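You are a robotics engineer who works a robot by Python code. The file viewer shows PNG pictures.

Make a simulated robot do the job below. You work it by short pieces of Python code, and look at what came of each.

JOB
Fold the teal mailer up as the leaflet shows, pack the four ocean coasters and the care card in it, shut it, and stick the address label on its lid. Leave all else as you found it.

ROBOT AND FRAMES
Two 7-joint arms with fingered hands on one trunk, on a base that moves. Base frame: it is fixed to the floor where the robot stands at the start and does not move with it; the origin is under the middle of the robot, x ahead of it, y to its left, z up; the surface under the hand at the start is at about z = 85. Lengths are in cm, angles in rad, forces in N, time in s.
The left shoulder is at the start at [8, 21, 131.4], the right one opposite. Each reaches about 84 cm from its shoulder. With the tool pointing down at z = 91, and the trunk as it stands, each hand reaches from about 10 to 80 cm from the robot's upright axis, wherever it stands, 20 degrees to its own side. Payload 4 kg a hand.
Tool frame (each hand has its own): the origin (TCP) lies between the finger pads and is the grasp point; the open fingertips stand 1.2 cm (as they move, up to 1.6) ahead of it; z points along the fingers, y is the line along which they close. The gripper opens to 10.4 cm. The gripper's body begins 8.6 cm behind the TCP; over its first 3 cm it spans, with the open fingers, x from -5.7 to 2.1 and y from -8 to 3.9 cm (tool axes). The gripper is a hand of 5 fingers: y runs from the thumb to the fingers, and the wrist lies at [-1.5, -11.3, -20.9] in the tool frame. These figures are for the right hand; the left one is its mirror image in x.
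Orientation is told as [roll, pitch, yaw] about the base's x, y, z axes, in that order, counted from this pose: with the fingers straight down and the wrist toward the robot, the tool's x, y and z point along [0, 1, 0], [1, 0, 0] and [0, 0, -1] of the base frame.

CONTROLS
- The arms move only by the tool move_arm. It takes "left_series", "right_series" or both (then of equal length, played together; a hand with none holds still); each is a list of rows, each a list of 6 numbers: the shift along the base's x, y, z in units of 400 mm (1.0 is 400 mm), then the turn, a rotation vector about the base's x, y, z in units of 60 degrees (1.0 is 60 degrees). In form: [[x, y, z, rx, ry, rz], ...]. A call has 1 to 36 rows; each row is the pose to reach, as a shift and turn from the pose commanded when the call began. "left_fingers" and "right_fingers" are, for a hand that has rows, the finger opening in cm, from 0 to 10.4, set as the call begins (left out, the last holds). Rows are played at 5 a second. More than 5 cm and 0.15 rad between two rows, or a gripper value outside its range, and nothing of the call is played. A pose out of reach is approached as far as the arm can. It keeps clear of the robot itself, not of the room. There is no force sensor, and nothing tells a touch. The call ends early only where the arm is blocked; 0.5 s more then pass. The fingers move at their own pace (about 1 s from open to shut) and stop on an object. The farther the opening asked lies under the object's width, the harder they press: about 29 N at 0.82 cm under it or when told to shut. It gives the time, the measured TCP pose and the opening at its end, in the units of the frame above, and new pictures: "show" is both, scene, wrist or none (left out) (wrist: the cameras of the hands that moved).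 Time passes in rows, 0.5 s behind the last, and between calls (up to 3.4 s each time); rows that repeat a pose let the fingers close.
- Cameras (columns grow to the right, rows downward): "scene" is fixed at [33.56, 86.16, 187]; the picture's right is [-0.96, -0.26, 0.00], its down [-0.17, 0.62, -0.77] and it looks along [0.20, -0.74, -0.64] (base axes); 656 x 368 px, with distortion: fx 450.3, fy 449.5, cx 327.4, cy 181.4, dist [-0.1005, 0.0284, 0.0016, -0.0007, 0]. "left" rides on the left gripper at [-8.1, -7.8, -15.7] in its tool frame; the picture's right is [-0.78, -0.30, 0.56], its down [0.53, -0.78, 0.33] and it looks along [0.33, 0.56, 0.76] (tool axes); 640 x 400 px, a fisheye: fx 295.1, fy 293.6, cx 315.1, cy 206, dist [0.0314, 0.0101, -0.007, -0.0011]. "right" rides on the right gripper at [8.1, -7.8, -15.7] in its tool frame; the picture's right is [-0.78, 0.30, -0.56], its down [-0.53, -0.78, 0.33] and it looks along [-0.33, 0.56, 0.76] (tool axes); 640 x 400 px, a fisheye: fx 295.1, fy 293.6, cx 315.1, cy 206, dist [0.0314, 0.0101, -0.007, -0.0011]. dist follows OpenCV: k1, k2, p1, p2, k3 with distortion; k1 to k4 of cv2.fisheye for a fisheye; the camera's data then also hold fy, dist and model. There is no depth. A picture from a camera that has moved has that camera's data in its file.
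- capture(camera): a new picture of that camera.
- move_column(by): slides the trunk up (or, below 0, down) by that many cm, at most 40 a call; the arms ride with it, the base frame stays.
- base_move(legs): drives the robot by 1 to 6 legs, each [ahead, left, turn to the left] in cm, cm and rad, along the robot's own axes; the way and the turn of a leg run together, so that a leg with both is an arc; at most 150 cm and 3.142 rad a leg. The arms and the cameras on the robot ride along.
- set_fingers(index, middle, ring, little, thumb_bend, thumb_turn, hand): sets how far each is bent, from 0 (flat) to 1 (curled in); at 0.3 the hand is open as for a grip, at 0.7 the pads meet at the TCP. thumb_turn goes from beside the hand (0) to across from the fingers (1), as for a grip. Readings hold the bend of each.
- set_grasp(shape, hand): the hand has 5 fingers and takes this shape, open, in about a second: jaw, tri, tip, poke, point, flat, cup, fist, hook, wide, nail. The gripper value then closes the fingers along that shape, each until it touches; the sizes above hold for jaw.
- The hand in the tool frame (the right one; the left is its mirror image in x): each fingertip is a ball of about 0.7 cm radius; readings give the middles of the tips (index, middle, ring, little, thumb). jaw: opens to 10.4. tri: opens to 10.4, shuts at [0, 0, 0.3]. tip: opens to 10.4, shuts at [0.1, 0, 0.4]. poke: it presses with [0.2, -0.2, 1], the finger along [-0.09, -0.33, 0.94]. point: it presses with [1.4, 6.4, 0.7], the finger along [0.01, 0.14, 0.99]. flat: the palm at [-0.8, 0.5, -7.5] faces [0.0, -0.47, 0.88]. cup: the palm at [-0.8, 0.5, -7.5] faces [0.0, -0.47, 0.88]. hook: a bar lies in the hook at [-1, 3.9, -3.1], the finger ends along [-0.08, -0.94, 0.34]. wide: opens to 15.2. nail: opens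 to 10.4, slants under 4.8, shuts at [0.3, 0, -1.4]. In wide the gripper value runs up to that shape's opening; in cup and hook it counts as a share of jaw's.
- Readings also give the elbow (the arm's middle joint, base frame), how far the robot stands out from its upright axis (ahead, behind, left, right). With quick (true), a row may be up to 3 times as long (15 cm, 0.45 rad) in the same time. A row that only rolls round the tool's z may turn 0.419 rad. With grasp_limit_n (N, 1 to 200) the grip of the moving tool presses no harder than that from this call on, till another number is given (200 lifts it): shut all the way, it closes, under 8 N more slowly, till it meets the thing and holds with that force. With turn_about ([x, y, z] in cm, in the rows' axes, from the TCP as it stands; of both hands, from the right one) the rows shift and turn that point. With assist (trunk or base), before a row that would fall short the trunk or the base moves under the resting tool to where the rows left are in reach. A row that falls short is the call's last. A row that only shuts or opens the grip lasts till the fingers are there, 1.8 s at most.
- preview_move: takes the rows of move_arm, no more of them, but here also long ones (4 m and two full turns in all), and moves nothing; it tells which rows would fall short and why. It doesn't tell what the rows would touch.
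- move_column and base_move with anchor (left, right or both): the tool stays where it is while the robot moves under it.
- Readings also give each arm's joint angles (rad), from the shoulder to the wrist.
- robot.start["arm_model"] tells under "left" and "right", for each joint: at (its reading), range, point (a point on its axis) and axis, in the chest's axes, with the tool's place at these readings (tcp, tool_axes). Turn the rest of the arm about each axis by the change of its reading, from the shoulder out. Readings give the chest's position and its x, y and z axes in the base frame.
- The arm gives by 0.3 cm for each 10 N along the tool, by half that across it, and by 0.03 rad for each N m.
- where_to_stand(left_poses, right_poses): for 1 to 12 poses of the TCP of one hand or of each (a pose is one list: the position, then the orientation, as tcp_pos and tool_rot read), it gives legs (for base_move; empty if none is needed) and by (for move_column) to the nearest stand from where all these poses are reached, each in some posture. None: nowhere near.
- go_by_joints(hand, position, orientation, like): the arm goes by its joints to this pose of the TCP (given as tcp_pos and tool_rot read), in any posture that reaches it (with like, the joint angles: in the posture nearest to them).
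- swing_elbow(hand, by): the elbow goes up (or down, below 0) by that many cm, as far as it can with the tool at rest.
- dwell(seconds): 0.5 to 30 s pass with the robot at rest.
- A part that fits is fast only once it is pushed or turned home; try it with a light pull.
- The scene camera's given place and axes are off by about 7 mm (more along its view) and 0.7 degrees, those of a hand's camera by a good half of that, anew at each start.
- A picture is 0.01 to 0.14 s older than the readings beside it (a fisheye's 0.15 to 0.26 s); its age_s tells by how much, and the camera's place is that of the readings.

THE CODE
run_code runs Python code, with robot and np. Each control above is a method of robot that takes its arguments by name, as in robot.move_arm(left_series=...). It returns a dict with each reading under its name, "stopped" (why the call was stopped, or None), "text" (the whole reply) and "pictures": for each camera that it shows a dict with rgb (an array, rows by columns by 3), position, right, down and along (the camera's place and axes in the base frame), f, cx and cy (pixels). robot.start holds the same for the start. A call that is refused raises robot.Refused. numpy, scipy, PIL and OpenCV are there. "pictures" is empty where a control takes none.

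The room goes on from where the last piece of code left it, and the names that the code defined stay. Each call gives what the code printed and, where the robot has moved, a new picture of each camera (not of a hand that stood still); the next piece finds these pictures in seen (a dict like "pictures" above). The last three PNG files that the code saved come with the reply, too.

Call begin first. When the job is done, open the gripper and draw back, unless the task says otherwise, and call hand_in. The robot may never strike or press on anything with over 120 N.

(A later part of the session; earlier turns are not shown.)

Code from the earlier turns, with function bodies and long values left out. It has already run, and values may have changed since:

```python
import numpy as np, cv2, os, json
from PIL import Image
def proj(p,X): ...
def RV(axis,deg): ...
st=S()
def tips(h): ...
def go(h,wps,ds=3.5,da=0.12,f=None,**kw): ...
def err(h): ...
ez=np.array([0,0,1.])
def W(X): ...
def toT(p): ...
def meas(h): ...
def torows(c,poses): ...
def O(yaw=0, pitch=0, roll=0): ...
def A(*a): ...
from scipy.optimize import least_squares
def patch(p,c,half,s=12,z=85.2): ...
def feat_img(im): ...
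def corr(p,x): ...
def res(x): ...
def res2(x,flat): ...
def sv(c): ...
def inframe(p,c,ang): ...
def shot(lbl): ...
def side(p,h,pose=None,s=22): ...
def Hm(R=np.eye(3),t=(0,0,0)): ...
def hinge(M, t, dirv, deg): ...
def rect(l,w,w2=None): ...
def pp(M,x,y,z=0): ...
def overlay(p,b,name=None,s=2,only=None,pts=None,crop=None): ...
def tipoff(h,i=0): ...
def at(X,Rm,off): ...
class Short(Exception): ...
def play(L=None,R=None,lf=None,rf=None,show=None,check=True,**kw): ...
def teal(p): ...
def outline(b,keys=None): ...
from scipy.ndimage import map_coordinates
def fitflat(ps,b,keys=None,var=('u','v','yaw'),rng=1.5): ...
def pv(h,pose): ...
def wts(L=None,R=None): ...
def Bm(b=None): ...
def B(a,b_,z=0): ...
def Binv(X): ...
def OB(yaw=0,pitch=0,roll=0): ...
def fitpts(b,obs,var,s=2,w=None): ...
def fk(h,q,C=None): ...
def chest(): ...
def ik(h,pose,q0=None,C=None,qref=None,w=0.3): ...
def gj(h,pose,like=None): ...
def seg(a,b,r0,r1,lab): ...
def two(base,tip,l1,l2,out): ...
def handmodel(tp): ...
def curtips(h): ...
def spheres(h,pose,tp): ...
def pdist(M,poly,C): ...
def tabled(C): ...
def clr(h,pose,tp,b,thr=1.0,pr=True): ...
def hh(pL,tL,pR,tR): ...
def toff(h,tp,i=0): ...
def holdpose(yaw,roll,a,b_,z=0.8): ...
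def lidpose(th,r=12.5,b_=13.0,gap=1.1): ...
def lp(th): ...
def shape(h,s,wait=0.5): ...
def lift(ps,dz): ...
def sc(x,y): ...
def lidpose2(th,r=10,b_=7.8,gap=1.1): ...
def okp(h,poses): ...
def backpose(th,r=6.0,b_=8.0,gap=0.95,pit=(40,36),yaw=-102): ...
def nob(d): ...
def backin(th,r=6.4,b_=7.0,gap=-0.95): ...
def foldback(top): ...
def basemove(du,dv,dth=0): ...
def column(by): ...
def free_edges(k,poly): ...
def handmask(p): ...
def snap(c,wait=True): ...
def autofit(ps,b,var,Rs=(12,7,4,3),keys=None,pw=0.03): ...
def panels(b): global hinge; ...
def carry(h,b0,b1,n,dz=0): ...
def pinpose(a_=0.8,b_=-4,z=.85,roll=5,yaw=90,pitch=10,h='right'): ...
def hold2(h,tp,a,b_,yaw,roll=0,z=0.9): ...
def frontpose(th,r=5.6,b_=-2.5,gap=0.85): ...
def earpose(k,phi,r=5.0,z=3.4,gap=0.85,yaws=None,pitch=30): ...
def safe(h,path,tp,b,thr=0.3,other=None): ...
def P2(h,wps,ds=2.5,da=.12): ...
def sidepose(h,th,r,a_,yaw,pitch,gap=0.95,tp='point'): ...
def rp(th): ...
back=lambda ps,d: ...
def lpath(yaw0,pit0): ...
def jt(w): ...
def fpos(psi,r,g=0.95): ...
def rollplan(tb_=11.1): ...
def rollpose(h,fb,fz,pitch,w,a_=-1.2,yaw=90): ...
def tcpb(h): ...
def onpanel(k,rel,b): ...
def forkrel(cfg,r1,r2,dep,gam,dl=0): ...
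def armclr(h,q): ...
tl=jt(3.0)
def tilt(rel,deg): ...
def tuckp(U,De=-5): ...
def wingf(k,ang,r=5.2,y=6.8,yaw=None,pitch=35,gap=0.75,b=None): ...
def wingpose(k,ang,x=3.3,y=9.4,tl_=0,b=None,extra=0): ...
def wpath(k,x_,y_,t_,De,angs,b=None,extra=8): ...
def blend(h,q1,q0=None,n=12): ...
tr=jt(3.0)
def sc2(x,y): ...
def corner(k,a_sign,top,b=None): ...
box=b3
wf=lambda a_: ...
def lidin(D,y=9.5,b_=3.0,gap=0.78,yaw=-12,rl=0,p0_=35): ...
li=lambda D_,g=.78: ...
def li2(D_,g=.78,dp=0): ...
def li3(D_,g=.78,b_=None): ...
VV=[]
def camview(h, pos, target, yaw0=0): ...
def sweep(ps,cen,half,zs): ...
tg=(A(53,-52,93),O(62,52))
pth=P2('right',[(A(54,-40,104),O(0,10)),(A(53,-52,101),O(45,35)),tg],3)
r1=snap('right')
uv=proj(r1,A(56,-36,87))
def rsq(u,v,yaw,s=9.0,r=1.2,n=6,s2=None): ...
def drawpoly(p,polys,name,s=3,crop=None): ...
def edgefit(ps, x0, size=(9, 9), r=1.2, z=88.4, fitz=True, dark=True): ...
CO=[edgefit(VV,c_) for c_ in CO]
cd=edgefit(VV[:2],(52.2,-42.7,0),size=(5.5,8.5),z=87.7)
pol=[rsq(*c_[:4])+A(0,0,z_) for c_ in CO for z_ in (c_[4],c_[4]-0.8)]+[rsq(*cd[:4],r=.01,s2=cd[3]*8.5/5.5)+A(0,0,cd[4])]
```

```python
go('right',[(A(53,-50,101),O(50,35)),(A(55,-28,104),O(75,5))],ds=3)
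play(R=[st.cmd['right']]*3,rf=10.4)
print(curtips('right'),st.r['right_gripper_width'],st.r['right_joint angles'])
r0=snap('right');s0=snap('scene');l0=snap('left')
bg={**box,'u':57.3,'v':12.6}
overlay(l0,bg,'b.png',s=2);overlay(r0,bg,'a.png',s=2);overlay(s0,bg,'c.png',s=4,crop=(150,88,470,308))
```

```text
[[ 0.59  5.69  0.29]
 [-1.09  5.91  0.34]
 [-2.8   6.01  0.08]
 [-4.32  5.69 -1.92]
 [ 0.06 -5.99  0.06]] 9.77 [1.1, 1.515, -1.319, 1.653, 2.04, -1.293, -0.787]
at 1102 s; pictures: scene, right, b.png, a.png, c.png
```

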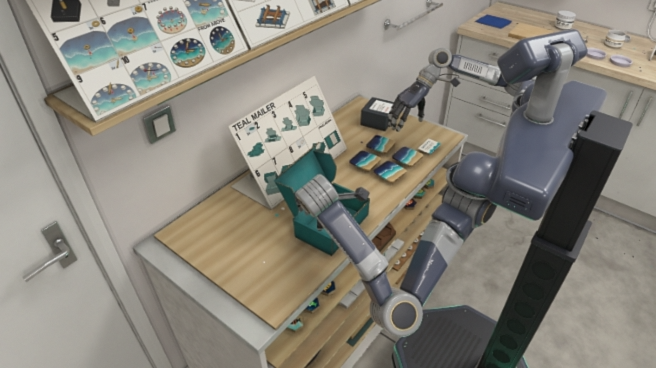

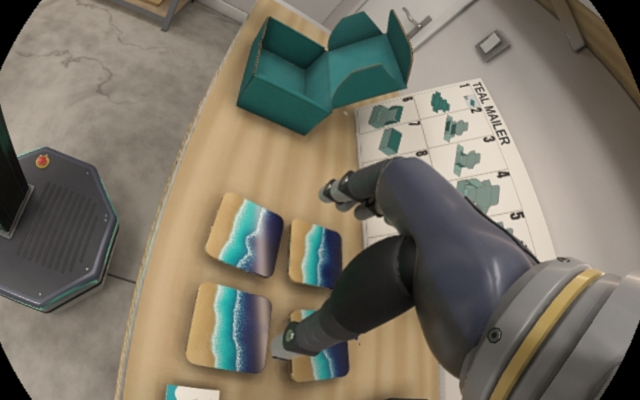

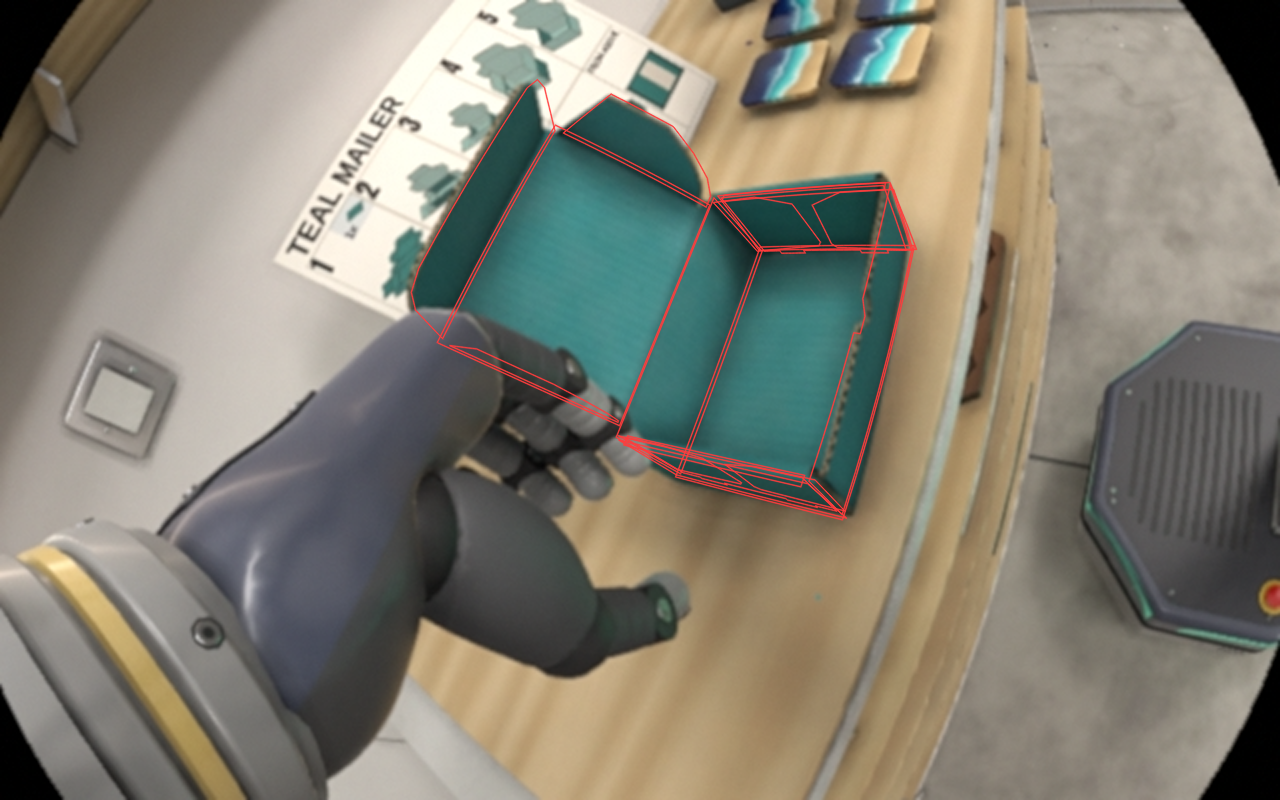

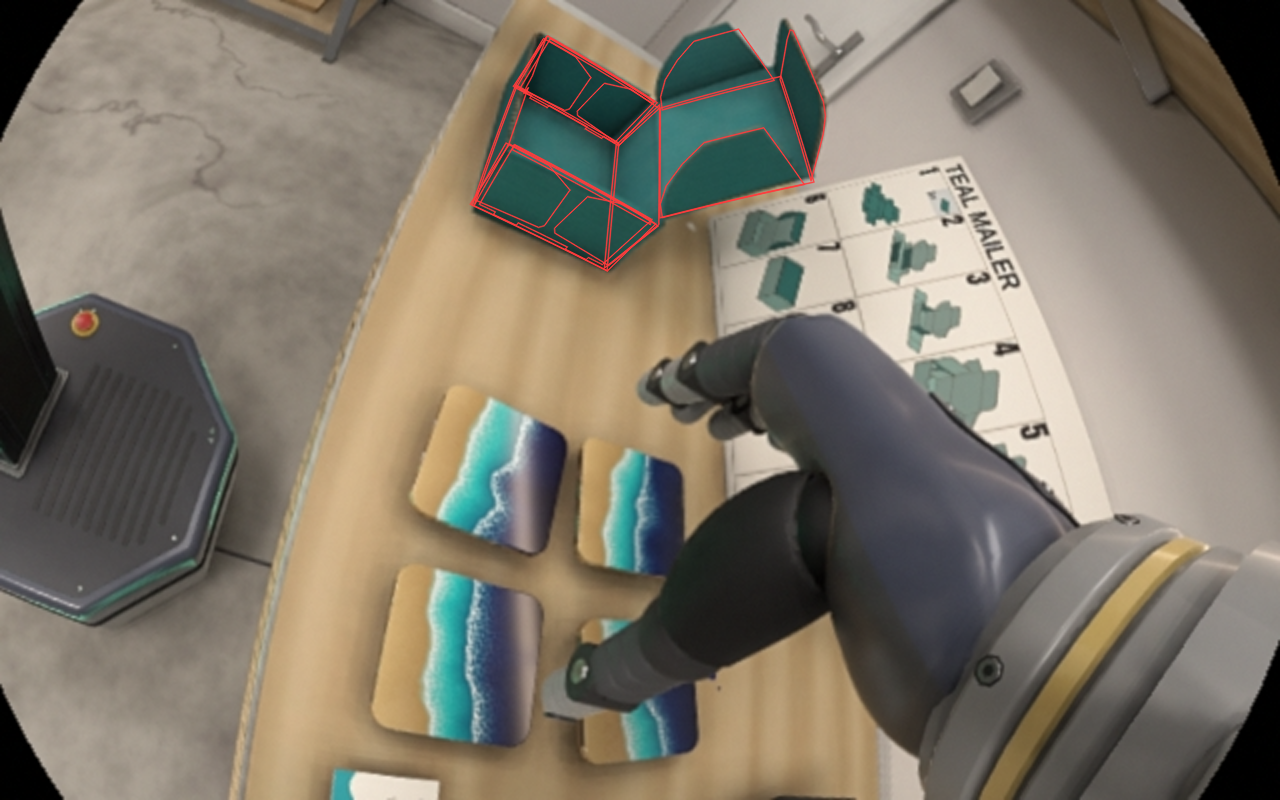

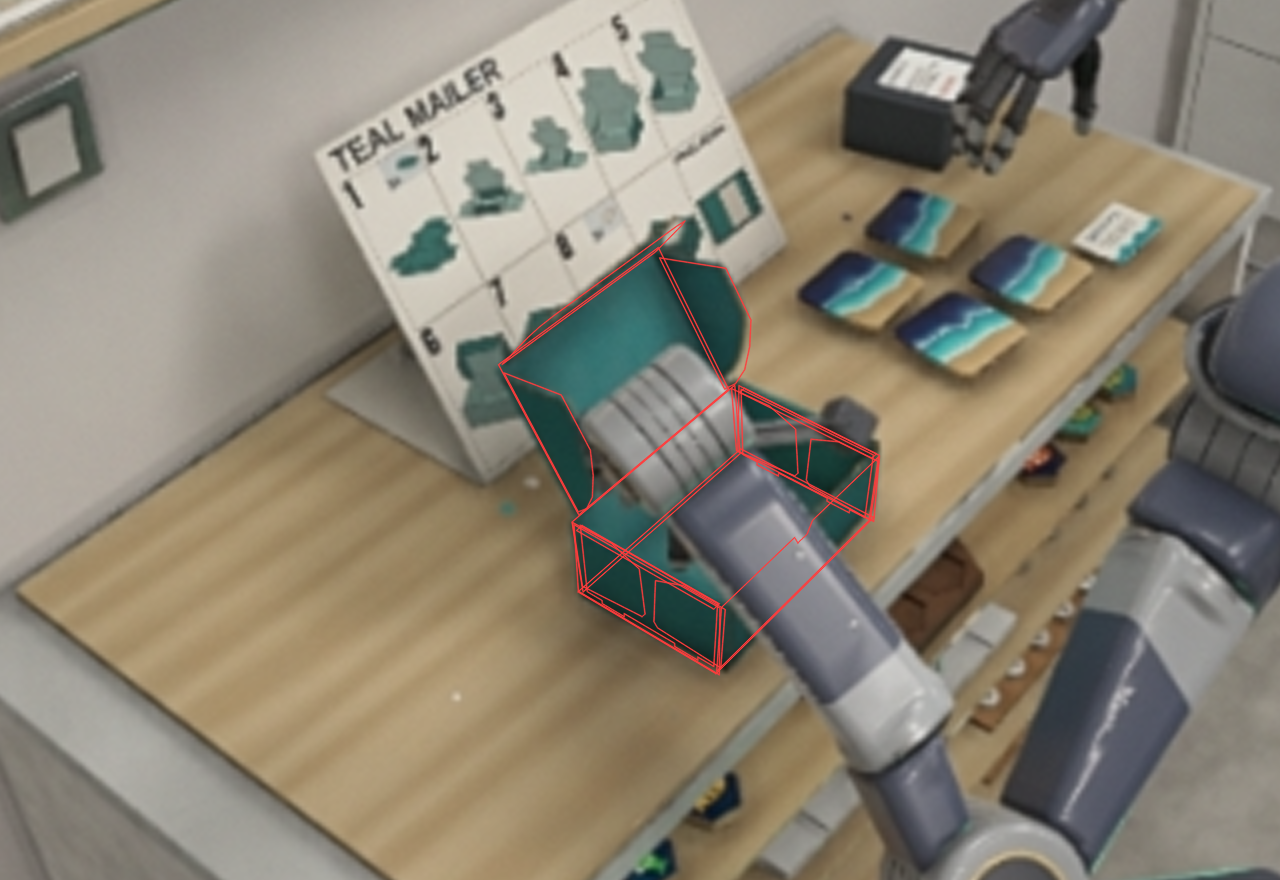

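```python
def sc3(x,y): return (300+x/2,176+y/2)
ob=[(s0,'L',corner('L',-1,False),sc3(723,672)),(s0,'L',corner('L',1,False),sc3(577,598)),
    (l0,'L',corner('L',-1,False),(853,513)),(l0,'L',corner('L',1,False),(680,479)),(l0,'R',corner('R',-1,True),(884,175)),(l0,'R',corner('R',-1,False),(910,238)),
    (r0,'R',corner('R',-1,False),(473,207)),(r0,'R',corner('R',1,False),(608,268)),(r0,'L',corner('L',-1,True),(537,34))]
b2=fitpts(bg,ob,['u','v','yaw'])
b2=autofit([s0,r0,l0],b2,['D','U'],keys=['WL','WR','U']);box=b2
print([edgefit([r0],c_[:3],z=88.0,fitz=False)[:4].tolist() for c_ in CO[:1]+CO[2:3]])
CO=[edgefit(VV,c_[:3],z=88.0,fitz=False) for c_ in CO];print(CO)
def cgrip(u,v,yaw,z,w=9.0):
    Rm=RV(RV(ez,yaw)@A(0,1,0),3)@O(yaw+90)
    return at(A(u,v,z),Rm,A(-0.45,0,0.33))
t9=jt(9.0)
g=cgrip(*CO[0][:3],87.85);print([(g[0]+g[1]@t).round(2) for t in t9])
for c_ in CO: g=cgrip(*c_[:3],87.85);print(pv('right',g),clr('right',g,'jaw',box,3))
for z_ in (0.85,2.7,8,12):
    X=B(0.3,0,z_);g=cgrip(X[0],X[1],box['yaw'],X[2]);print(z_,pv('right',g),clr('right',g,'jaw',box,1.5))
```

```text
{'u': 57.3, 'v': 12.4, 'yaw': 2.55} [0.9 0.9 1.1 0.5 0.4 1.8 2.3 3.1 2.8]
{'D': -28.25, 'U': 69.14} {'WR': 28, 'WL': 15, 'U': 40} 0.84
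[[56.27, -20.08, -6.24, 8.93], [55.88, -31.71, -2.48, 9.01]]
[array([ 55.99, -19.93,  -6.87,   8.93,  88.  ]), array([ 66.53, -19.85,   1.59,   8.97,  88.  ]), array([ 55.5 , -31.58,  -2.84,   8.96,  88.  ]), array([ 67.59, -32.15,   5.8 ,   8.95,  88.  ])]
[array([ 55.61, -14.66,  87.9 ]), array([ 57.26, -14.85,  87.71]), array([ 58.95, -15.02,  88.06]), array([ 60.52, -15.31,  89.69]), array([ 54.92, -25.05,  87.92])]
every row is in reach {'table:ring_tip': 1.1, 'table:index': 2.4, 'table:thumb_tip': 1.0, 'table:middle_tip': 0.8, 'table:index_tip': 1.0, 'table:little_tip': 2.9, 'table:thumb': 2.6, 'table:middle': 2.2, 'table:ring': 2.5}
every row is in reach {'table:ring_tip': 1.1, 'table:index': 2.4, 'table:thumb_tip': 1.0, 'table:middle_tip': 0.8, 'table:index_tip': 1.0, 'table:little_tip': 2.9, 'table:thumb': 2.6, 'table:middle': 2.2, 'table:ring': 2.5}
every row is in reach {'table:ring_tip': 1.1, 'table:index': 2.4, 'table:thumb_tip': 1.0, 'table:middle_tip': 0.8, 'table:index_tip': 1.0, 'table:little_tip': 2.9, 'table:thumb': 2.6, 'table:middle': 2.2, 'table:ring': 2.5}
every row is in reach {'table:ring_tip': 1.1, 'table:index': 2.4, 'table:thumb_tip': 1.0, 'table:middle_tip': 0.8, 'table:index_tip': 1.0, 'table:little_tip': 2.9, 'table:thumb': 2.6, 'table:middle': 2.2, 'table:ring': 2.5}
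0.85 every row is in reach {'base:ring_tip': 0.3, 'base:thumb_tip': 0.2, 'base:middle_tip': -0.0, 'base:index_tip': 0.2, 'base:middle': 1.4, 'WR:wrist': 0.4, 'table:ring_tip': 0.5, 'table:thumb_tip': 0.4, 'table:middle_tip': 0.2, 'table:index_tip': 0.4}
2.7 every row is in reach {'WR:wrist': 1.2}
8 every row is in reach {}
12 every row is in reach {}
at 1106 s; pictures: scene
```

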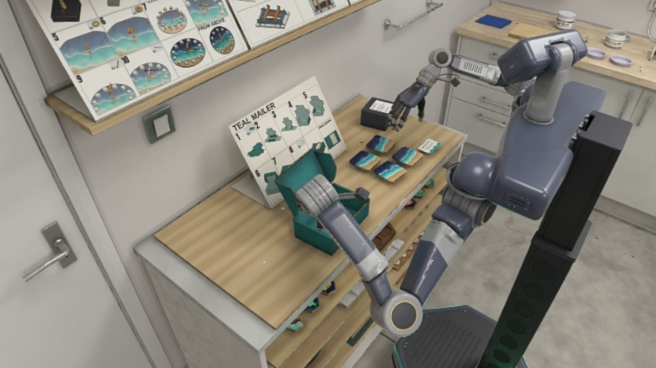

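```python
go('left',[(A(52,36,105),O(-55,5))])
def cg(i,z=87.88): return cgrip(CO[i][0]+.15,CO[i][1]-.05,CO[i][2],z)
g=cg(0)
go('right',[lift(g,6),lift(g,2.0)],ds=2.5)
r0=snap('right');pol=[rsq(*c_[:4])+A(0,0,88) for c_ in CO]
im=overlay(r0,box,None,s=2,only=[],pts=[np.r_[t[:2],88] for t in tips('right')]);Image.fromarray(im).save('a.png')
print(edgefit([r0],CO[0][:3],z=88.0,fitz=False),tips('right').round(2))
```

```text
[ 56.33 -20.1   -6.72   9.02  88.  ] [[ 55.8  -14.23  89.83]
 [ 57.48 -14.23  89.69]
 [ 59.2  -14.35  89.86]
 [ 60.77 -14.86  91.79]
 [ 54.82 -25.88  90.1 ]]
at 1113 s; pictures: scene, right, left, a.png
```

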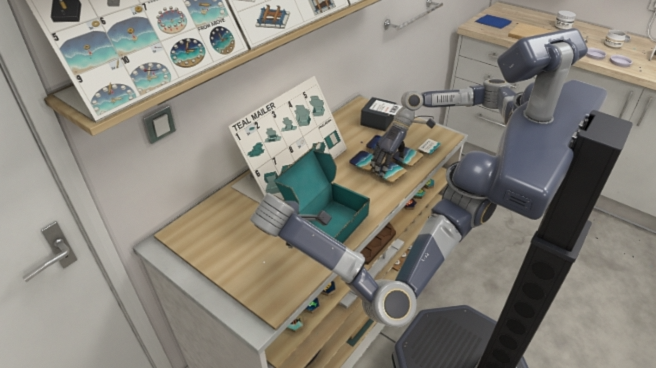

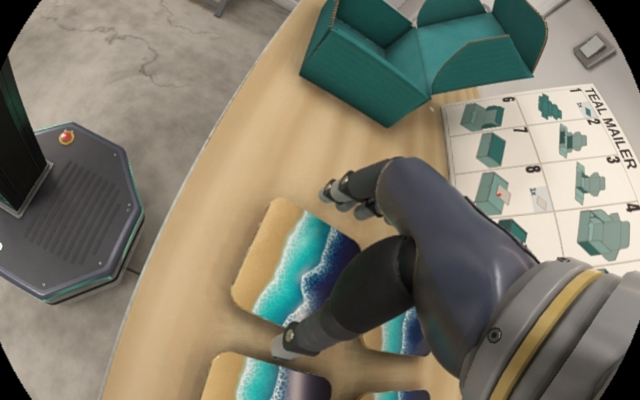

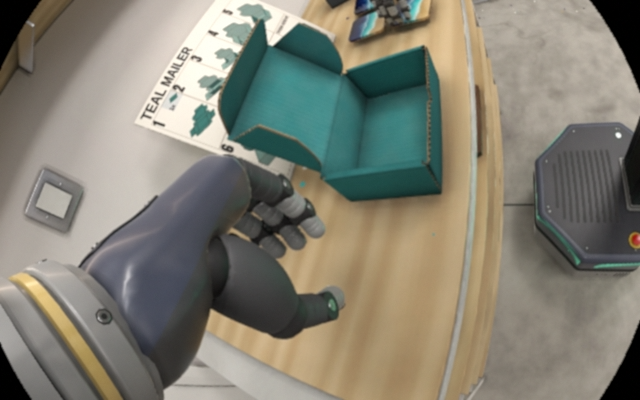

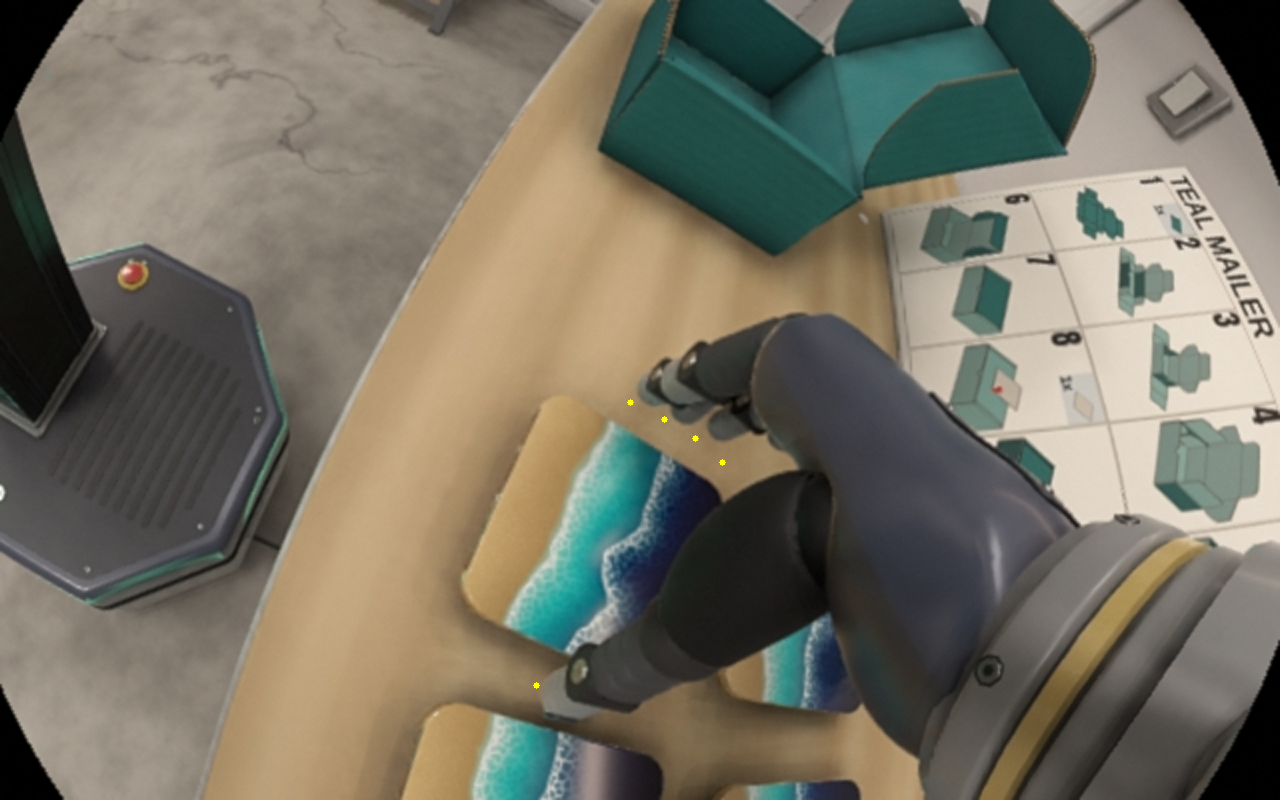

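```python
def cg(i,z=87.88): return cgrip(CO[i][0]+.25,CO[i][1]-.12,CO[i][2],z)
g=cg(0)
play(R=[lift(g,2.0)]*2,rf=10.0)
go('right',[g],ds=0.7);print(err('right'),tips('right').round(2))
play(R=[g]*4,rf=0,grasp_limit_n=12);print(st.r['right_gripper_width'],tips('right').round(2),err('right'))
go('right',[lift(g,3)],ds=0.8);print(st.r['right_gripper_width'])
r0=snap('right');overlay(r0,box,'a.png',s=2,only=[])
print(edgefit([r0],CO[0][:3],z=91.0,fitz=False))
s0=snap('scene');overlay(s0,box,'c.png',s=6,only=[],crop=(320,110,460,210));
```

```text
(array([-0.02, -0.05, -0.04]), array([-0.36, -0.09, -0.56])) [[ 55.88 -14.38  87.78]
 [ 57.57 -14.53  87.7 ]
 [ 59.34 -14.67  87.91]
 [ 60.93 -15.05  89.69]
 [ 55.05 -25.74  88.08]]
8.97 [[ 55.95 -15.01  87.71]
 [ 57.56 -15.41  87.69]
 [ 59.19 -15.67  87.98]
 [ 60.82 -15.93  89.46]
 [ 55.24 -25.14  87.92]] (array([ 0.09, -0.16, -0.03]), array([-0.24, -0.11, -0.56]))
8.93
[ 53.86 -22.21  -7.38   4.47  91.  ]
at 1121 s; pictures: scene, right, a.png, c.png
```

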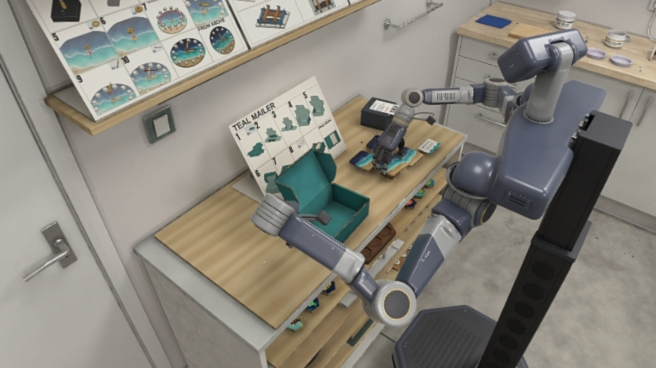

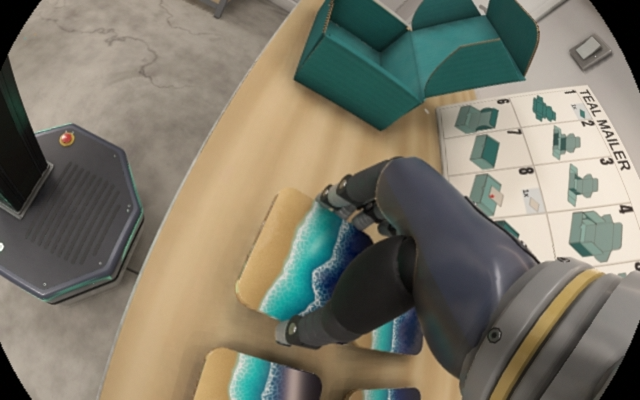

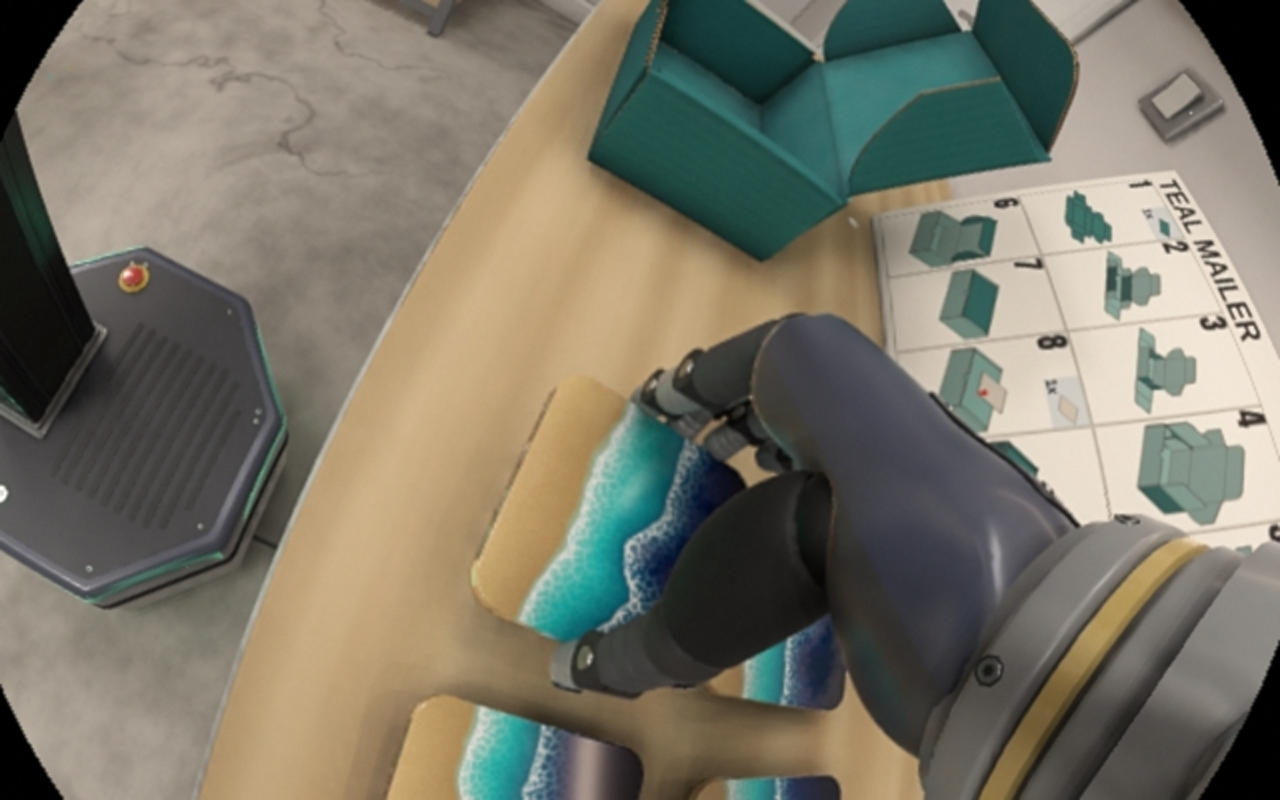

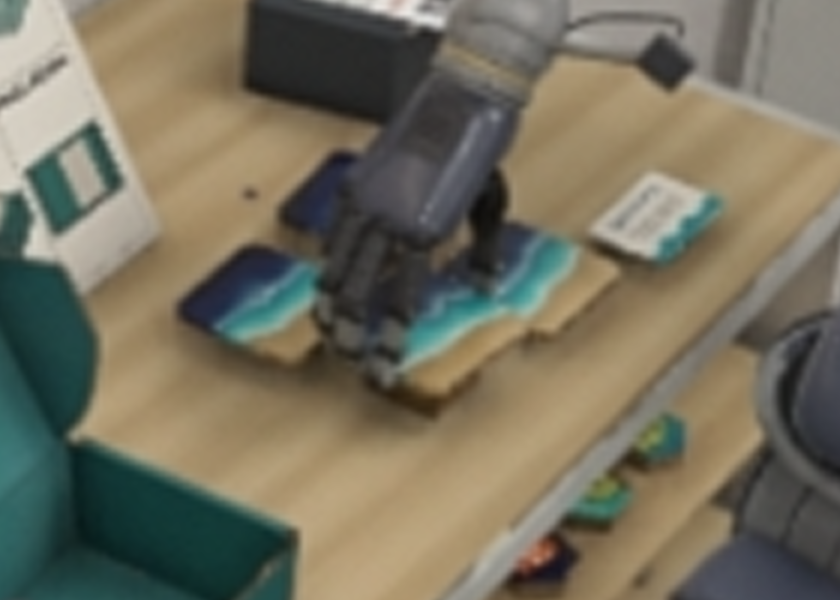

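```python
def cplace(zb,a_=-0.3,b_=0.0,dy=-2):
    X=B(a_,b_,zb+0.48);return cgrip(X[0],X[1],box['yaw']+dy,X[2])
def heldpoly(s=9.0,s2=None,r=1.2,dz=0.12):
    p_,R_=meas('right');g0=cgrip(0,0,0,0);loc=(rsq(0,0,0,s,r,s2=s2)+A(0,0,dz)-g0[0])@g0[1];return p_+loc@R_.T
pT=cplace(10.5)
pth=P2('right',[lift(g,9.5),pT],2.5);safe('right',pth,t9,box,1,other=(st.cmd['left'],tl));play(R=pth)
print(st.r['right_gripper_width'],st.r['right_joint angles'])
r0=snap('right');l0=snap('left')
def both(p,name,polys,s=2,crop=None):
    im=overlay(p,box,None,s=s)
    for V in polys:
        V=np.vstack([V,V[:1]]);V=np.concatenate([np.linspace(V[i],V[i+1],4) for i in range(len(V)-1)]);uv=(proj(p,V)+.5)*s-.5
        cv2.polylines(im,[np.round(uv*16).astype(np.int32)],False,(255,255,0),1,cv2.LINE_AA,4)
    if crop: im=im[crop[1]*s:crop[3]*s,crop[0]*s:crop[2]*s]
    Image.fromarray(im).save(name)
both(r0,'a.png',[heldpoly()]);both(l0,'b.png',[heldpoly()],s=4,crop=(240,0,520,220))
```

```text
8.99 [-0.173, 1.531, -1.491, 0.956, 1.845, -1.066, -0.532]
at 1126 s; pictures: scene, right, a.png, b.png
```

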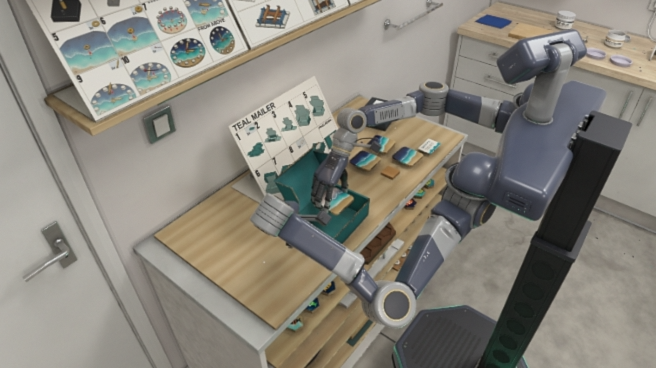

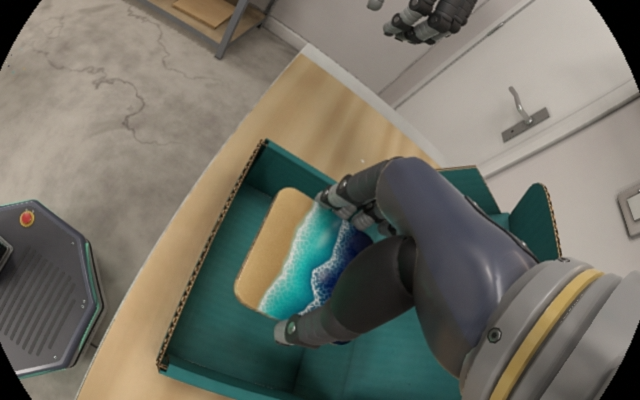

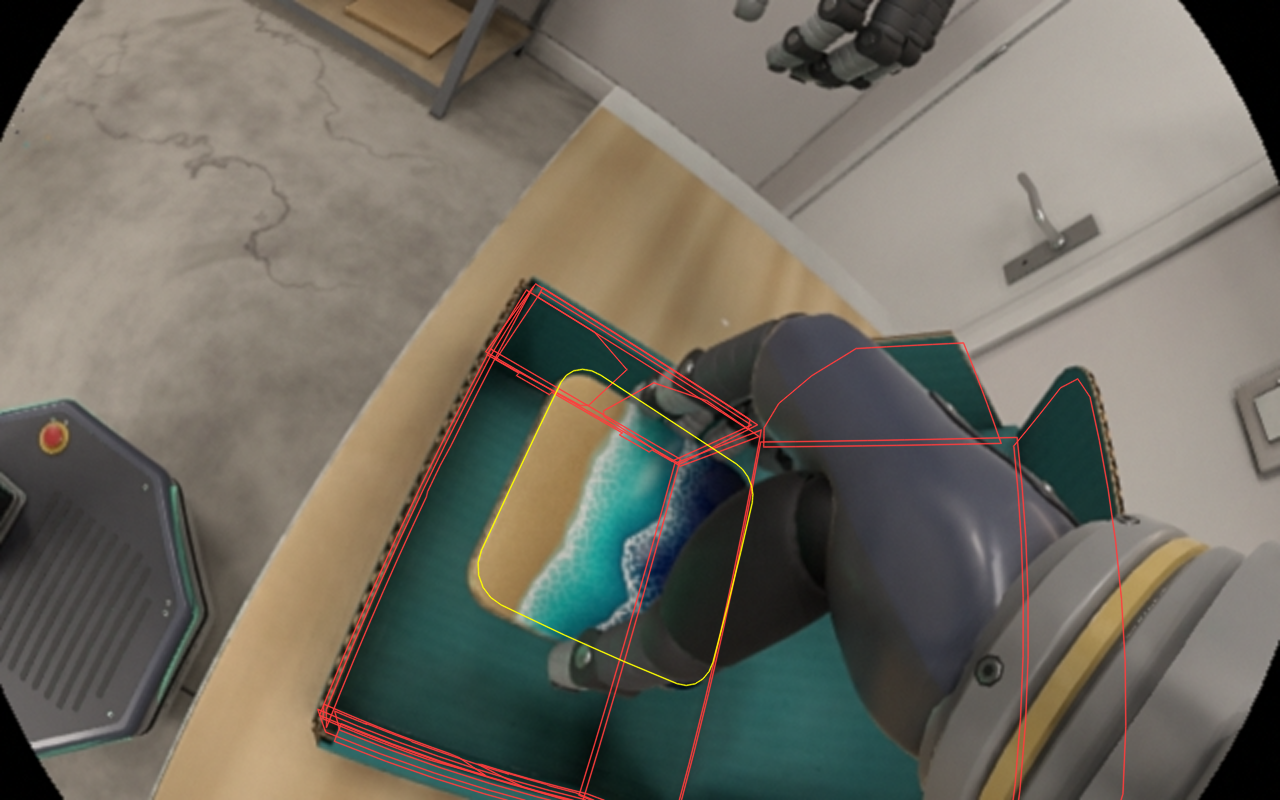

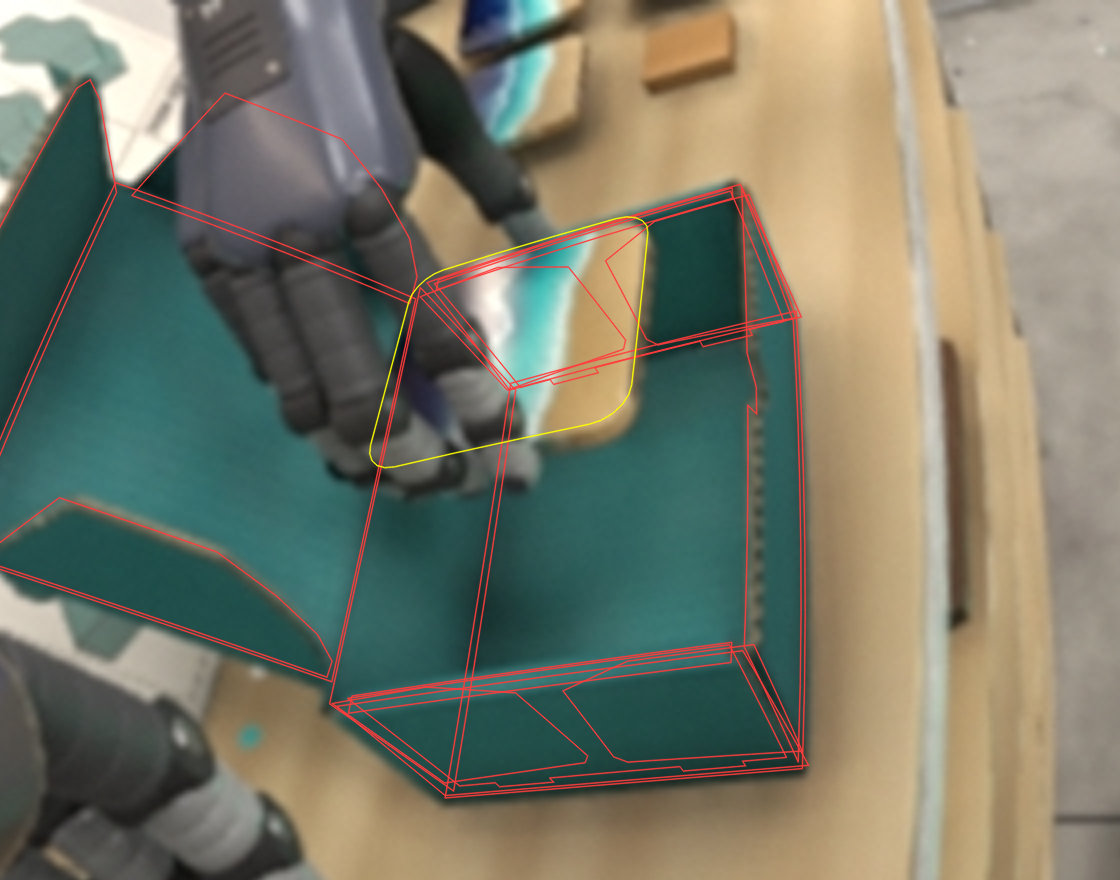

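```python
def release(zb,w=10.2,**kw):
    go('right',[cplace(max(zb+1.5,2.0),**kw)],ds=1.8);go('right',[cplace(zb,**kw)],ds=0.5)
    print('down',err('right')[0],[Binv(t).round(2) for t in tips('right')[[0,1,4]]],st.r['right_gripper_width'])
    play(R=[st.cmd['right']]*3,rf=w)
    go('right',[cplace(zb+2,**kw)],ds=0.7);go('right',[cplace(10.5,**kw)],ds=2.5)
release(0.42)
r0=snap('right');l0=snap('left')
X=B(-0.3,0,0.6);c1=edgefit([r0,l0],(X[0],X[1],box['yaw']-2),z=X[2],fitz=False);print(c1,Binv(A(c1[0],c1[1],c1[4])))
both(r0,'a.png',[rsq(*c1[:4])+A(0,0,c1[4])]);both(l0,'b.png',[rsq(*c1[:4])+A(0,0,c1[4])],s=4,crop=(240,0,520,220))
```

```text
down [ 0.05 -0.08  0.09] [array([-1.09,  4.98,  0.82]), array([0.46, 4.83, 0.91]), array([-0.9 , -5.14,  1.08])] 8.91
[57.18 11.98 -0.48  9.04 87.  ] [-0.14 -0.41  0.6 ]
at 1138 s; pictures: scene, right, a.png, b.png
```

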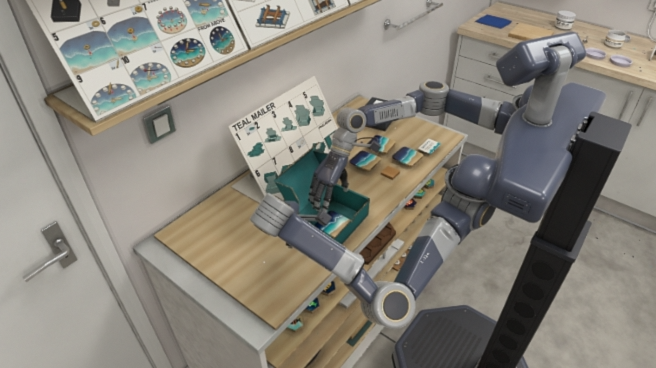

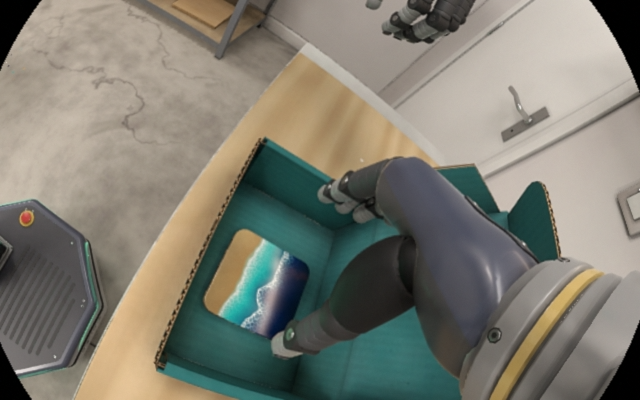

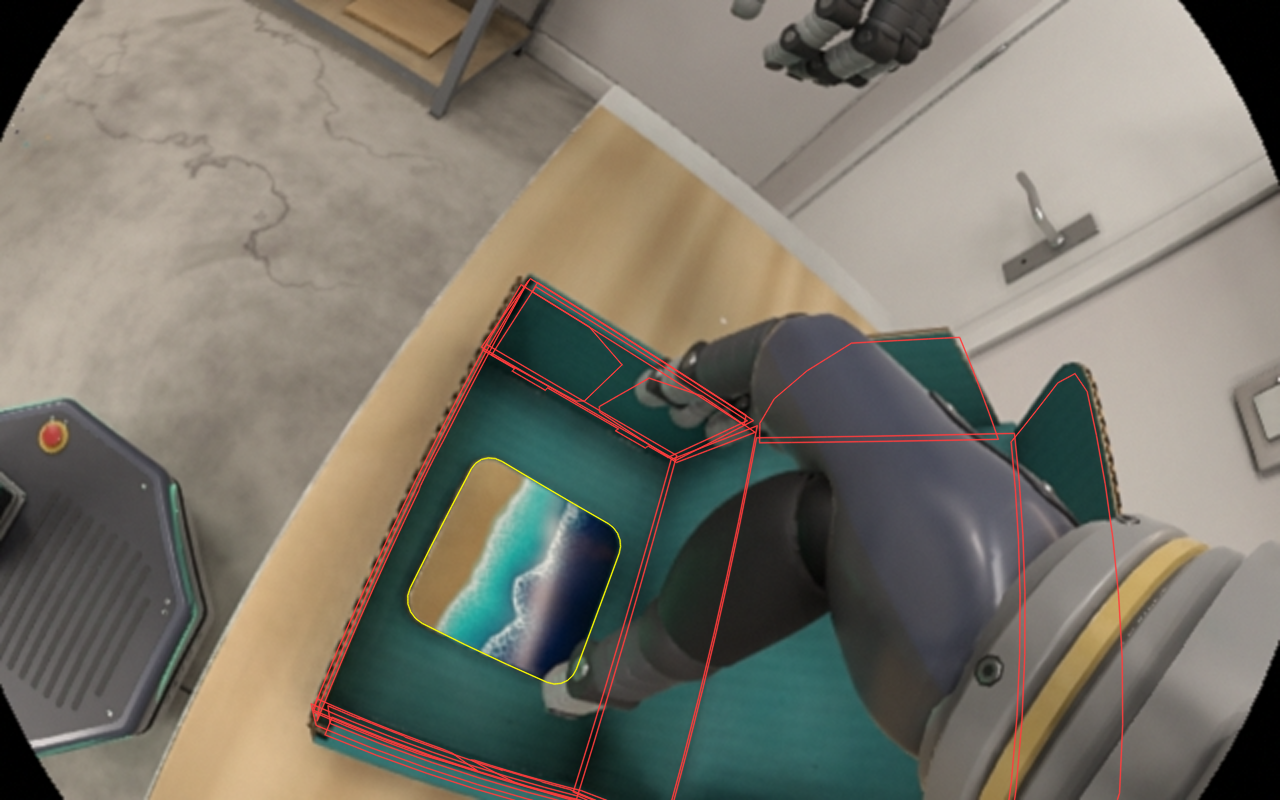

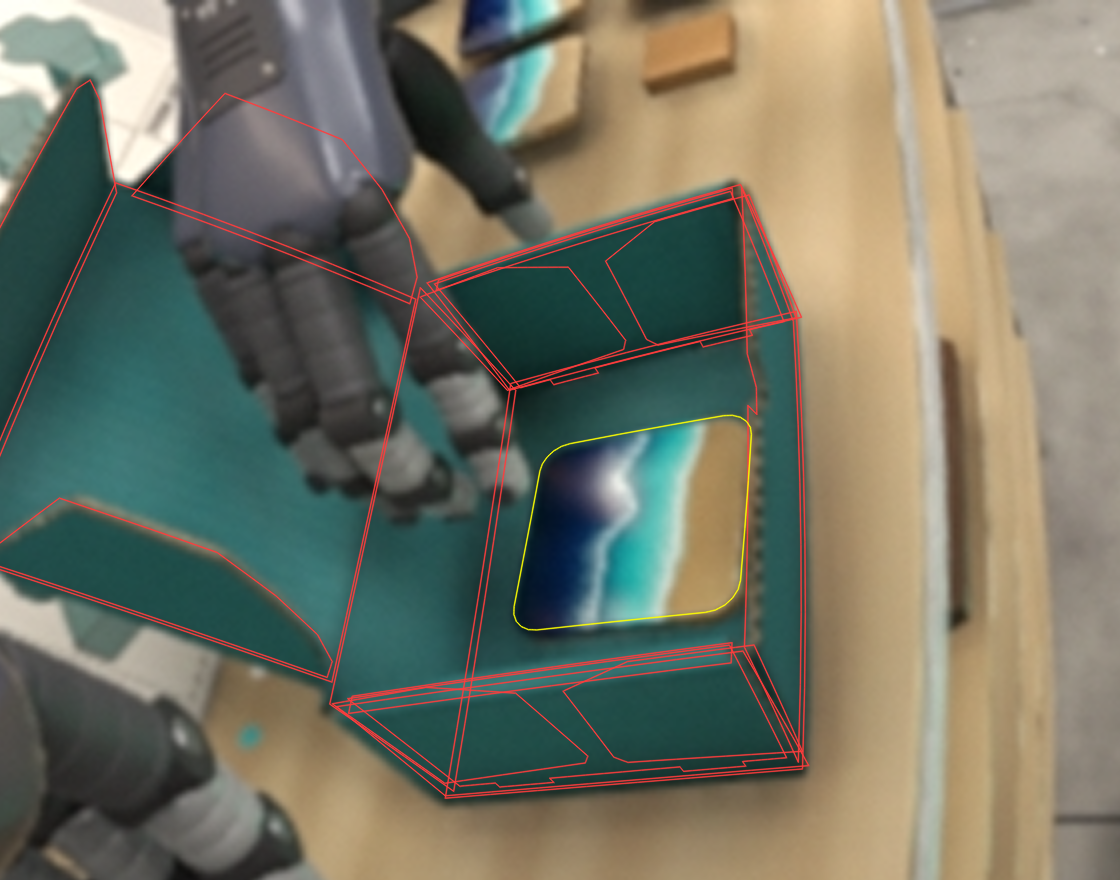

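```python
def fetch(i):
    g=cg(i)
    pth=P2('right',[(A(55.5,-8,98.5),g[1]),lift(g,6),lift(g,2)],2.8);safe('right',pth,'jaw',box,0.8);play(R=pth,rf=10.0)
    p=snap('right');e=edgefit([p],CO[i][:3],z=88.0,fitz=False);print('seen',e,'planned',CO[i][:2]+A(.25,-.12))
    if abs(e[3]-9)<0.3 and np.abs(e[:2]-CO[i][:2]).max()<0.8: g=cgrip(e[0],e[1],e[2],87.88)
    go('right',[lift(g,1.5),g],ds=0.7);print(err('right')[0])
    play(R=[g]*4,rf=0,grasp_limit_n=12);w=st.r['right_gripper_width'];print('w',w,tips('right')[:,2].round(2))
    assert 8.5<w<9.4
    go('right',[lift(g,3)],ds=0.8)
    pth=P2('right',[lift(g,7),(lift(cg(0),9.5)[0]+A(0,8,0),cplace(10.5)[1]),cplace(10.5)],2.5);safe('right',pth,t9,box,1,other=(st.cmd['left'],tl));play(R=pth)
    print('w',st.r['right_gripper_width'])
    r0=snap('right');l0=snap('left');both(r0,'a.png',[heldpoly()],crop=(120,100,450,400));both(l0,'b.png',[heldpoly()],s=4,crop=(240,0,520,220))
fetch(1)
```

```text
seen [ 66.95 -20.01   1.6    8.97  88.  ] planned [ 66.78 -19.97]
[-0.05 -0.17 -0.01]
w 8.31 [87.73 87.65 88.03 89.31 87.84]
Traceback (most recent call last):
  File "code172", line 13, in <module>
    fetch(1)
    ~~~~~^^^
  File "code172", line 8, in fetch
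    assert 8.5<w<9.4
           ^^^^^^^^^
AssertionError
at 1147 s; pictures: scene, right
```

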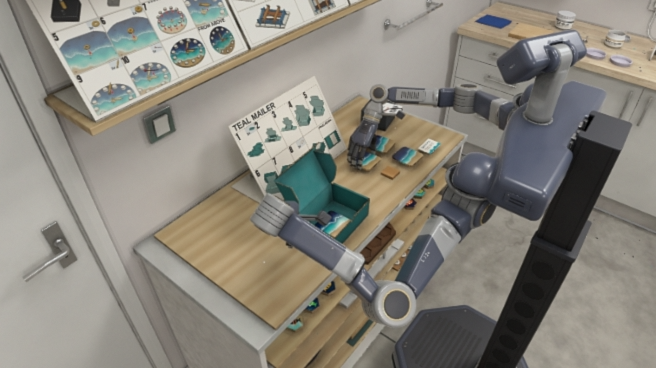

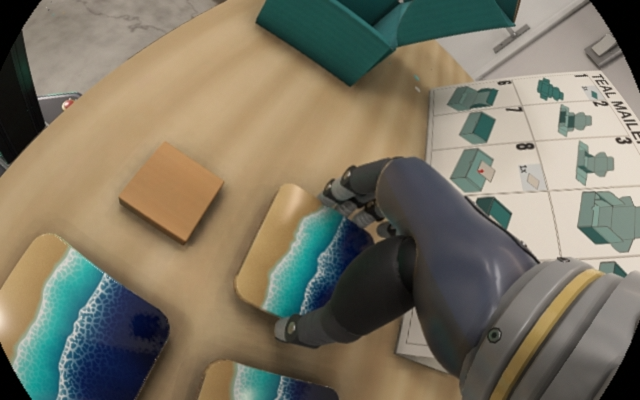

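```python
print(curtips('right'),st.r['right_bend'])
g=st.cmd['right'];go('right',[lift(g,2)],ds=0.6);print(st.r['right_gripper_width'],curtips('right'))
r0=snap('right');both(r0,'a.png',[heldpoly()],crop=(120,100,450,400))
s0=snap('scene');overlay(s0,box,'c.png',s=6,only=[],crop=(320,110,460,210));
```

```text
[[ 0.59  5.05  0.43]
 [-1.1   5.11  0.43]
 [-2.79  5.01 -0.03]
 [-4.29  4.67 -1.39]
 [-0.04 -4.95  0.3 ]] [0.37, 0.36, 0.37, 0.41, 0.4, 0.98]
8.3 [[ 0.55  5.03  0.37]
 [-1.05  5.21  0.4 ]
 [-2.66  5.28 -0.03]
 [-4.29  4.67 -1.39]
 [ 0.07 -4.74  0.28]]
at 1149 s; pictures: scene, right, a.png, c.png
```

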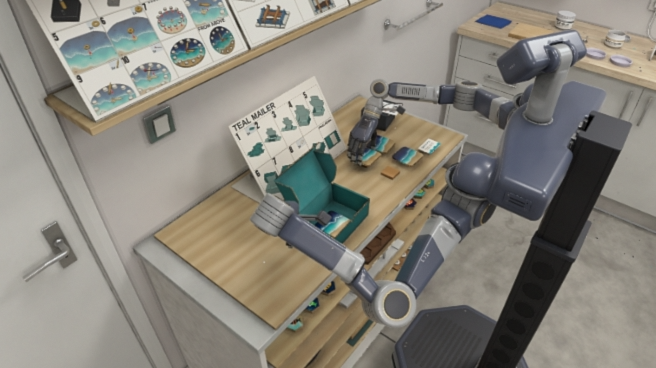

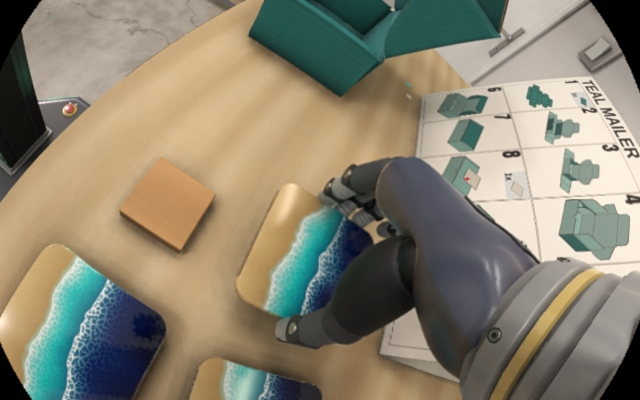

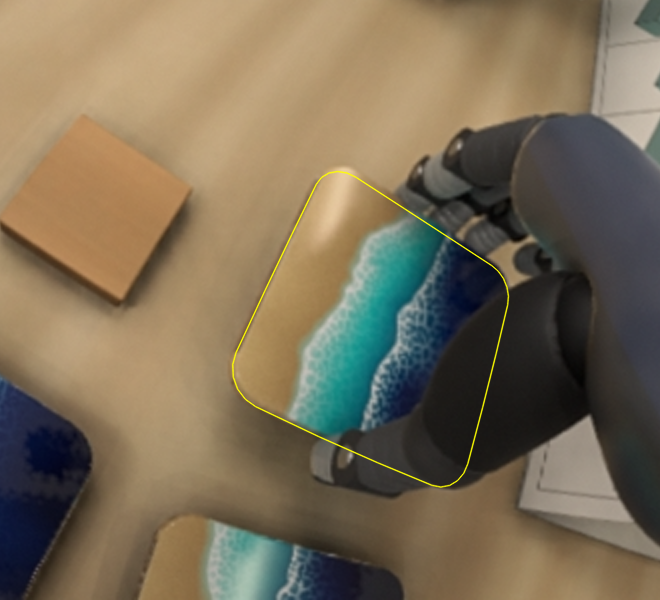

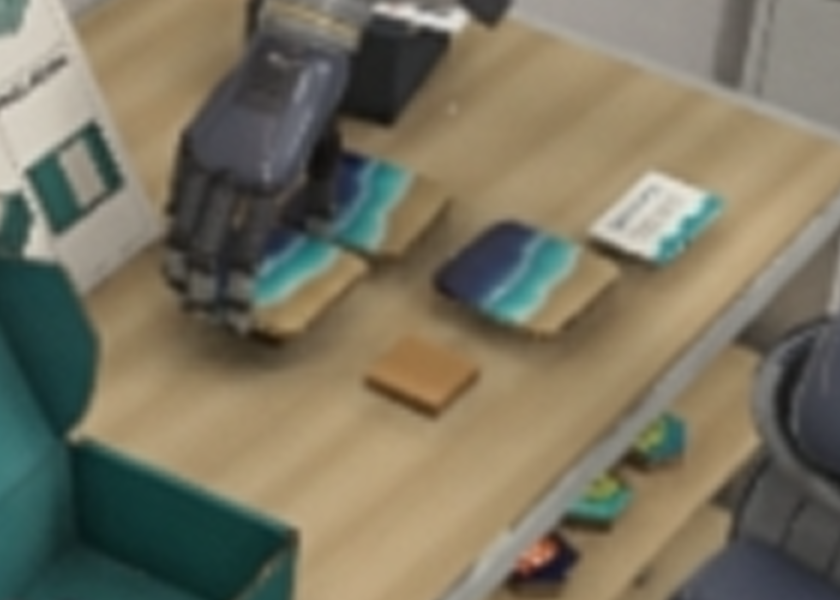

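```python
def tobox(g):
    pth=P2('right',[lift(g,7),(lift(cg(0),9.5)[0]+A(0,8,0),cplace(10.5)[1]),cplace(10.5)],2.5);safe('right',pth,t9,box,1,other=(st.cmd['left'],tl));play(R=pth)
    t=curtips('right');d=t[0,1]-t[4,1];print('span',d,st.r['right_gripper_width']);return d
def check(ztop):
    r0=snap('right');l0=snap('left')
    X=B(-0.2,-.3,ztop);c1=edgefit([r0,l0],(X[0],X[1],box['yaw']-2),z=X[2],fitz=False);print(c1,Binv(A(c1[0],c1[1],c1[4])))
    both(r0,'a.png',[rsq(*c1[:4])+A(0,0,c1[4])],crop=(120,100,450,400));both(l0,'b.png',[rsq(*c1[:4])+A(0,0,c1[4])],s=4,crop=(240,0,520,220))
d=tobox(g);assert d>9.4
release(0.72,a_=-0.2,b_=-0.3)
check(1.2)
```

```text
span 9.93 8.15
down [ 0.02 -0.02  0.04] [array([-1.01,  4.76,  1.24]), array([0.73, 4.77, 1.07]), array([-0.85, -5.19,  1.26])] 8.41
[57.12 11.92  0.12  9.09 87.6 ] [-0.2  -0.47  1.2 ]
at 1165 s; pictures: scene, right, a.png, b.png
```

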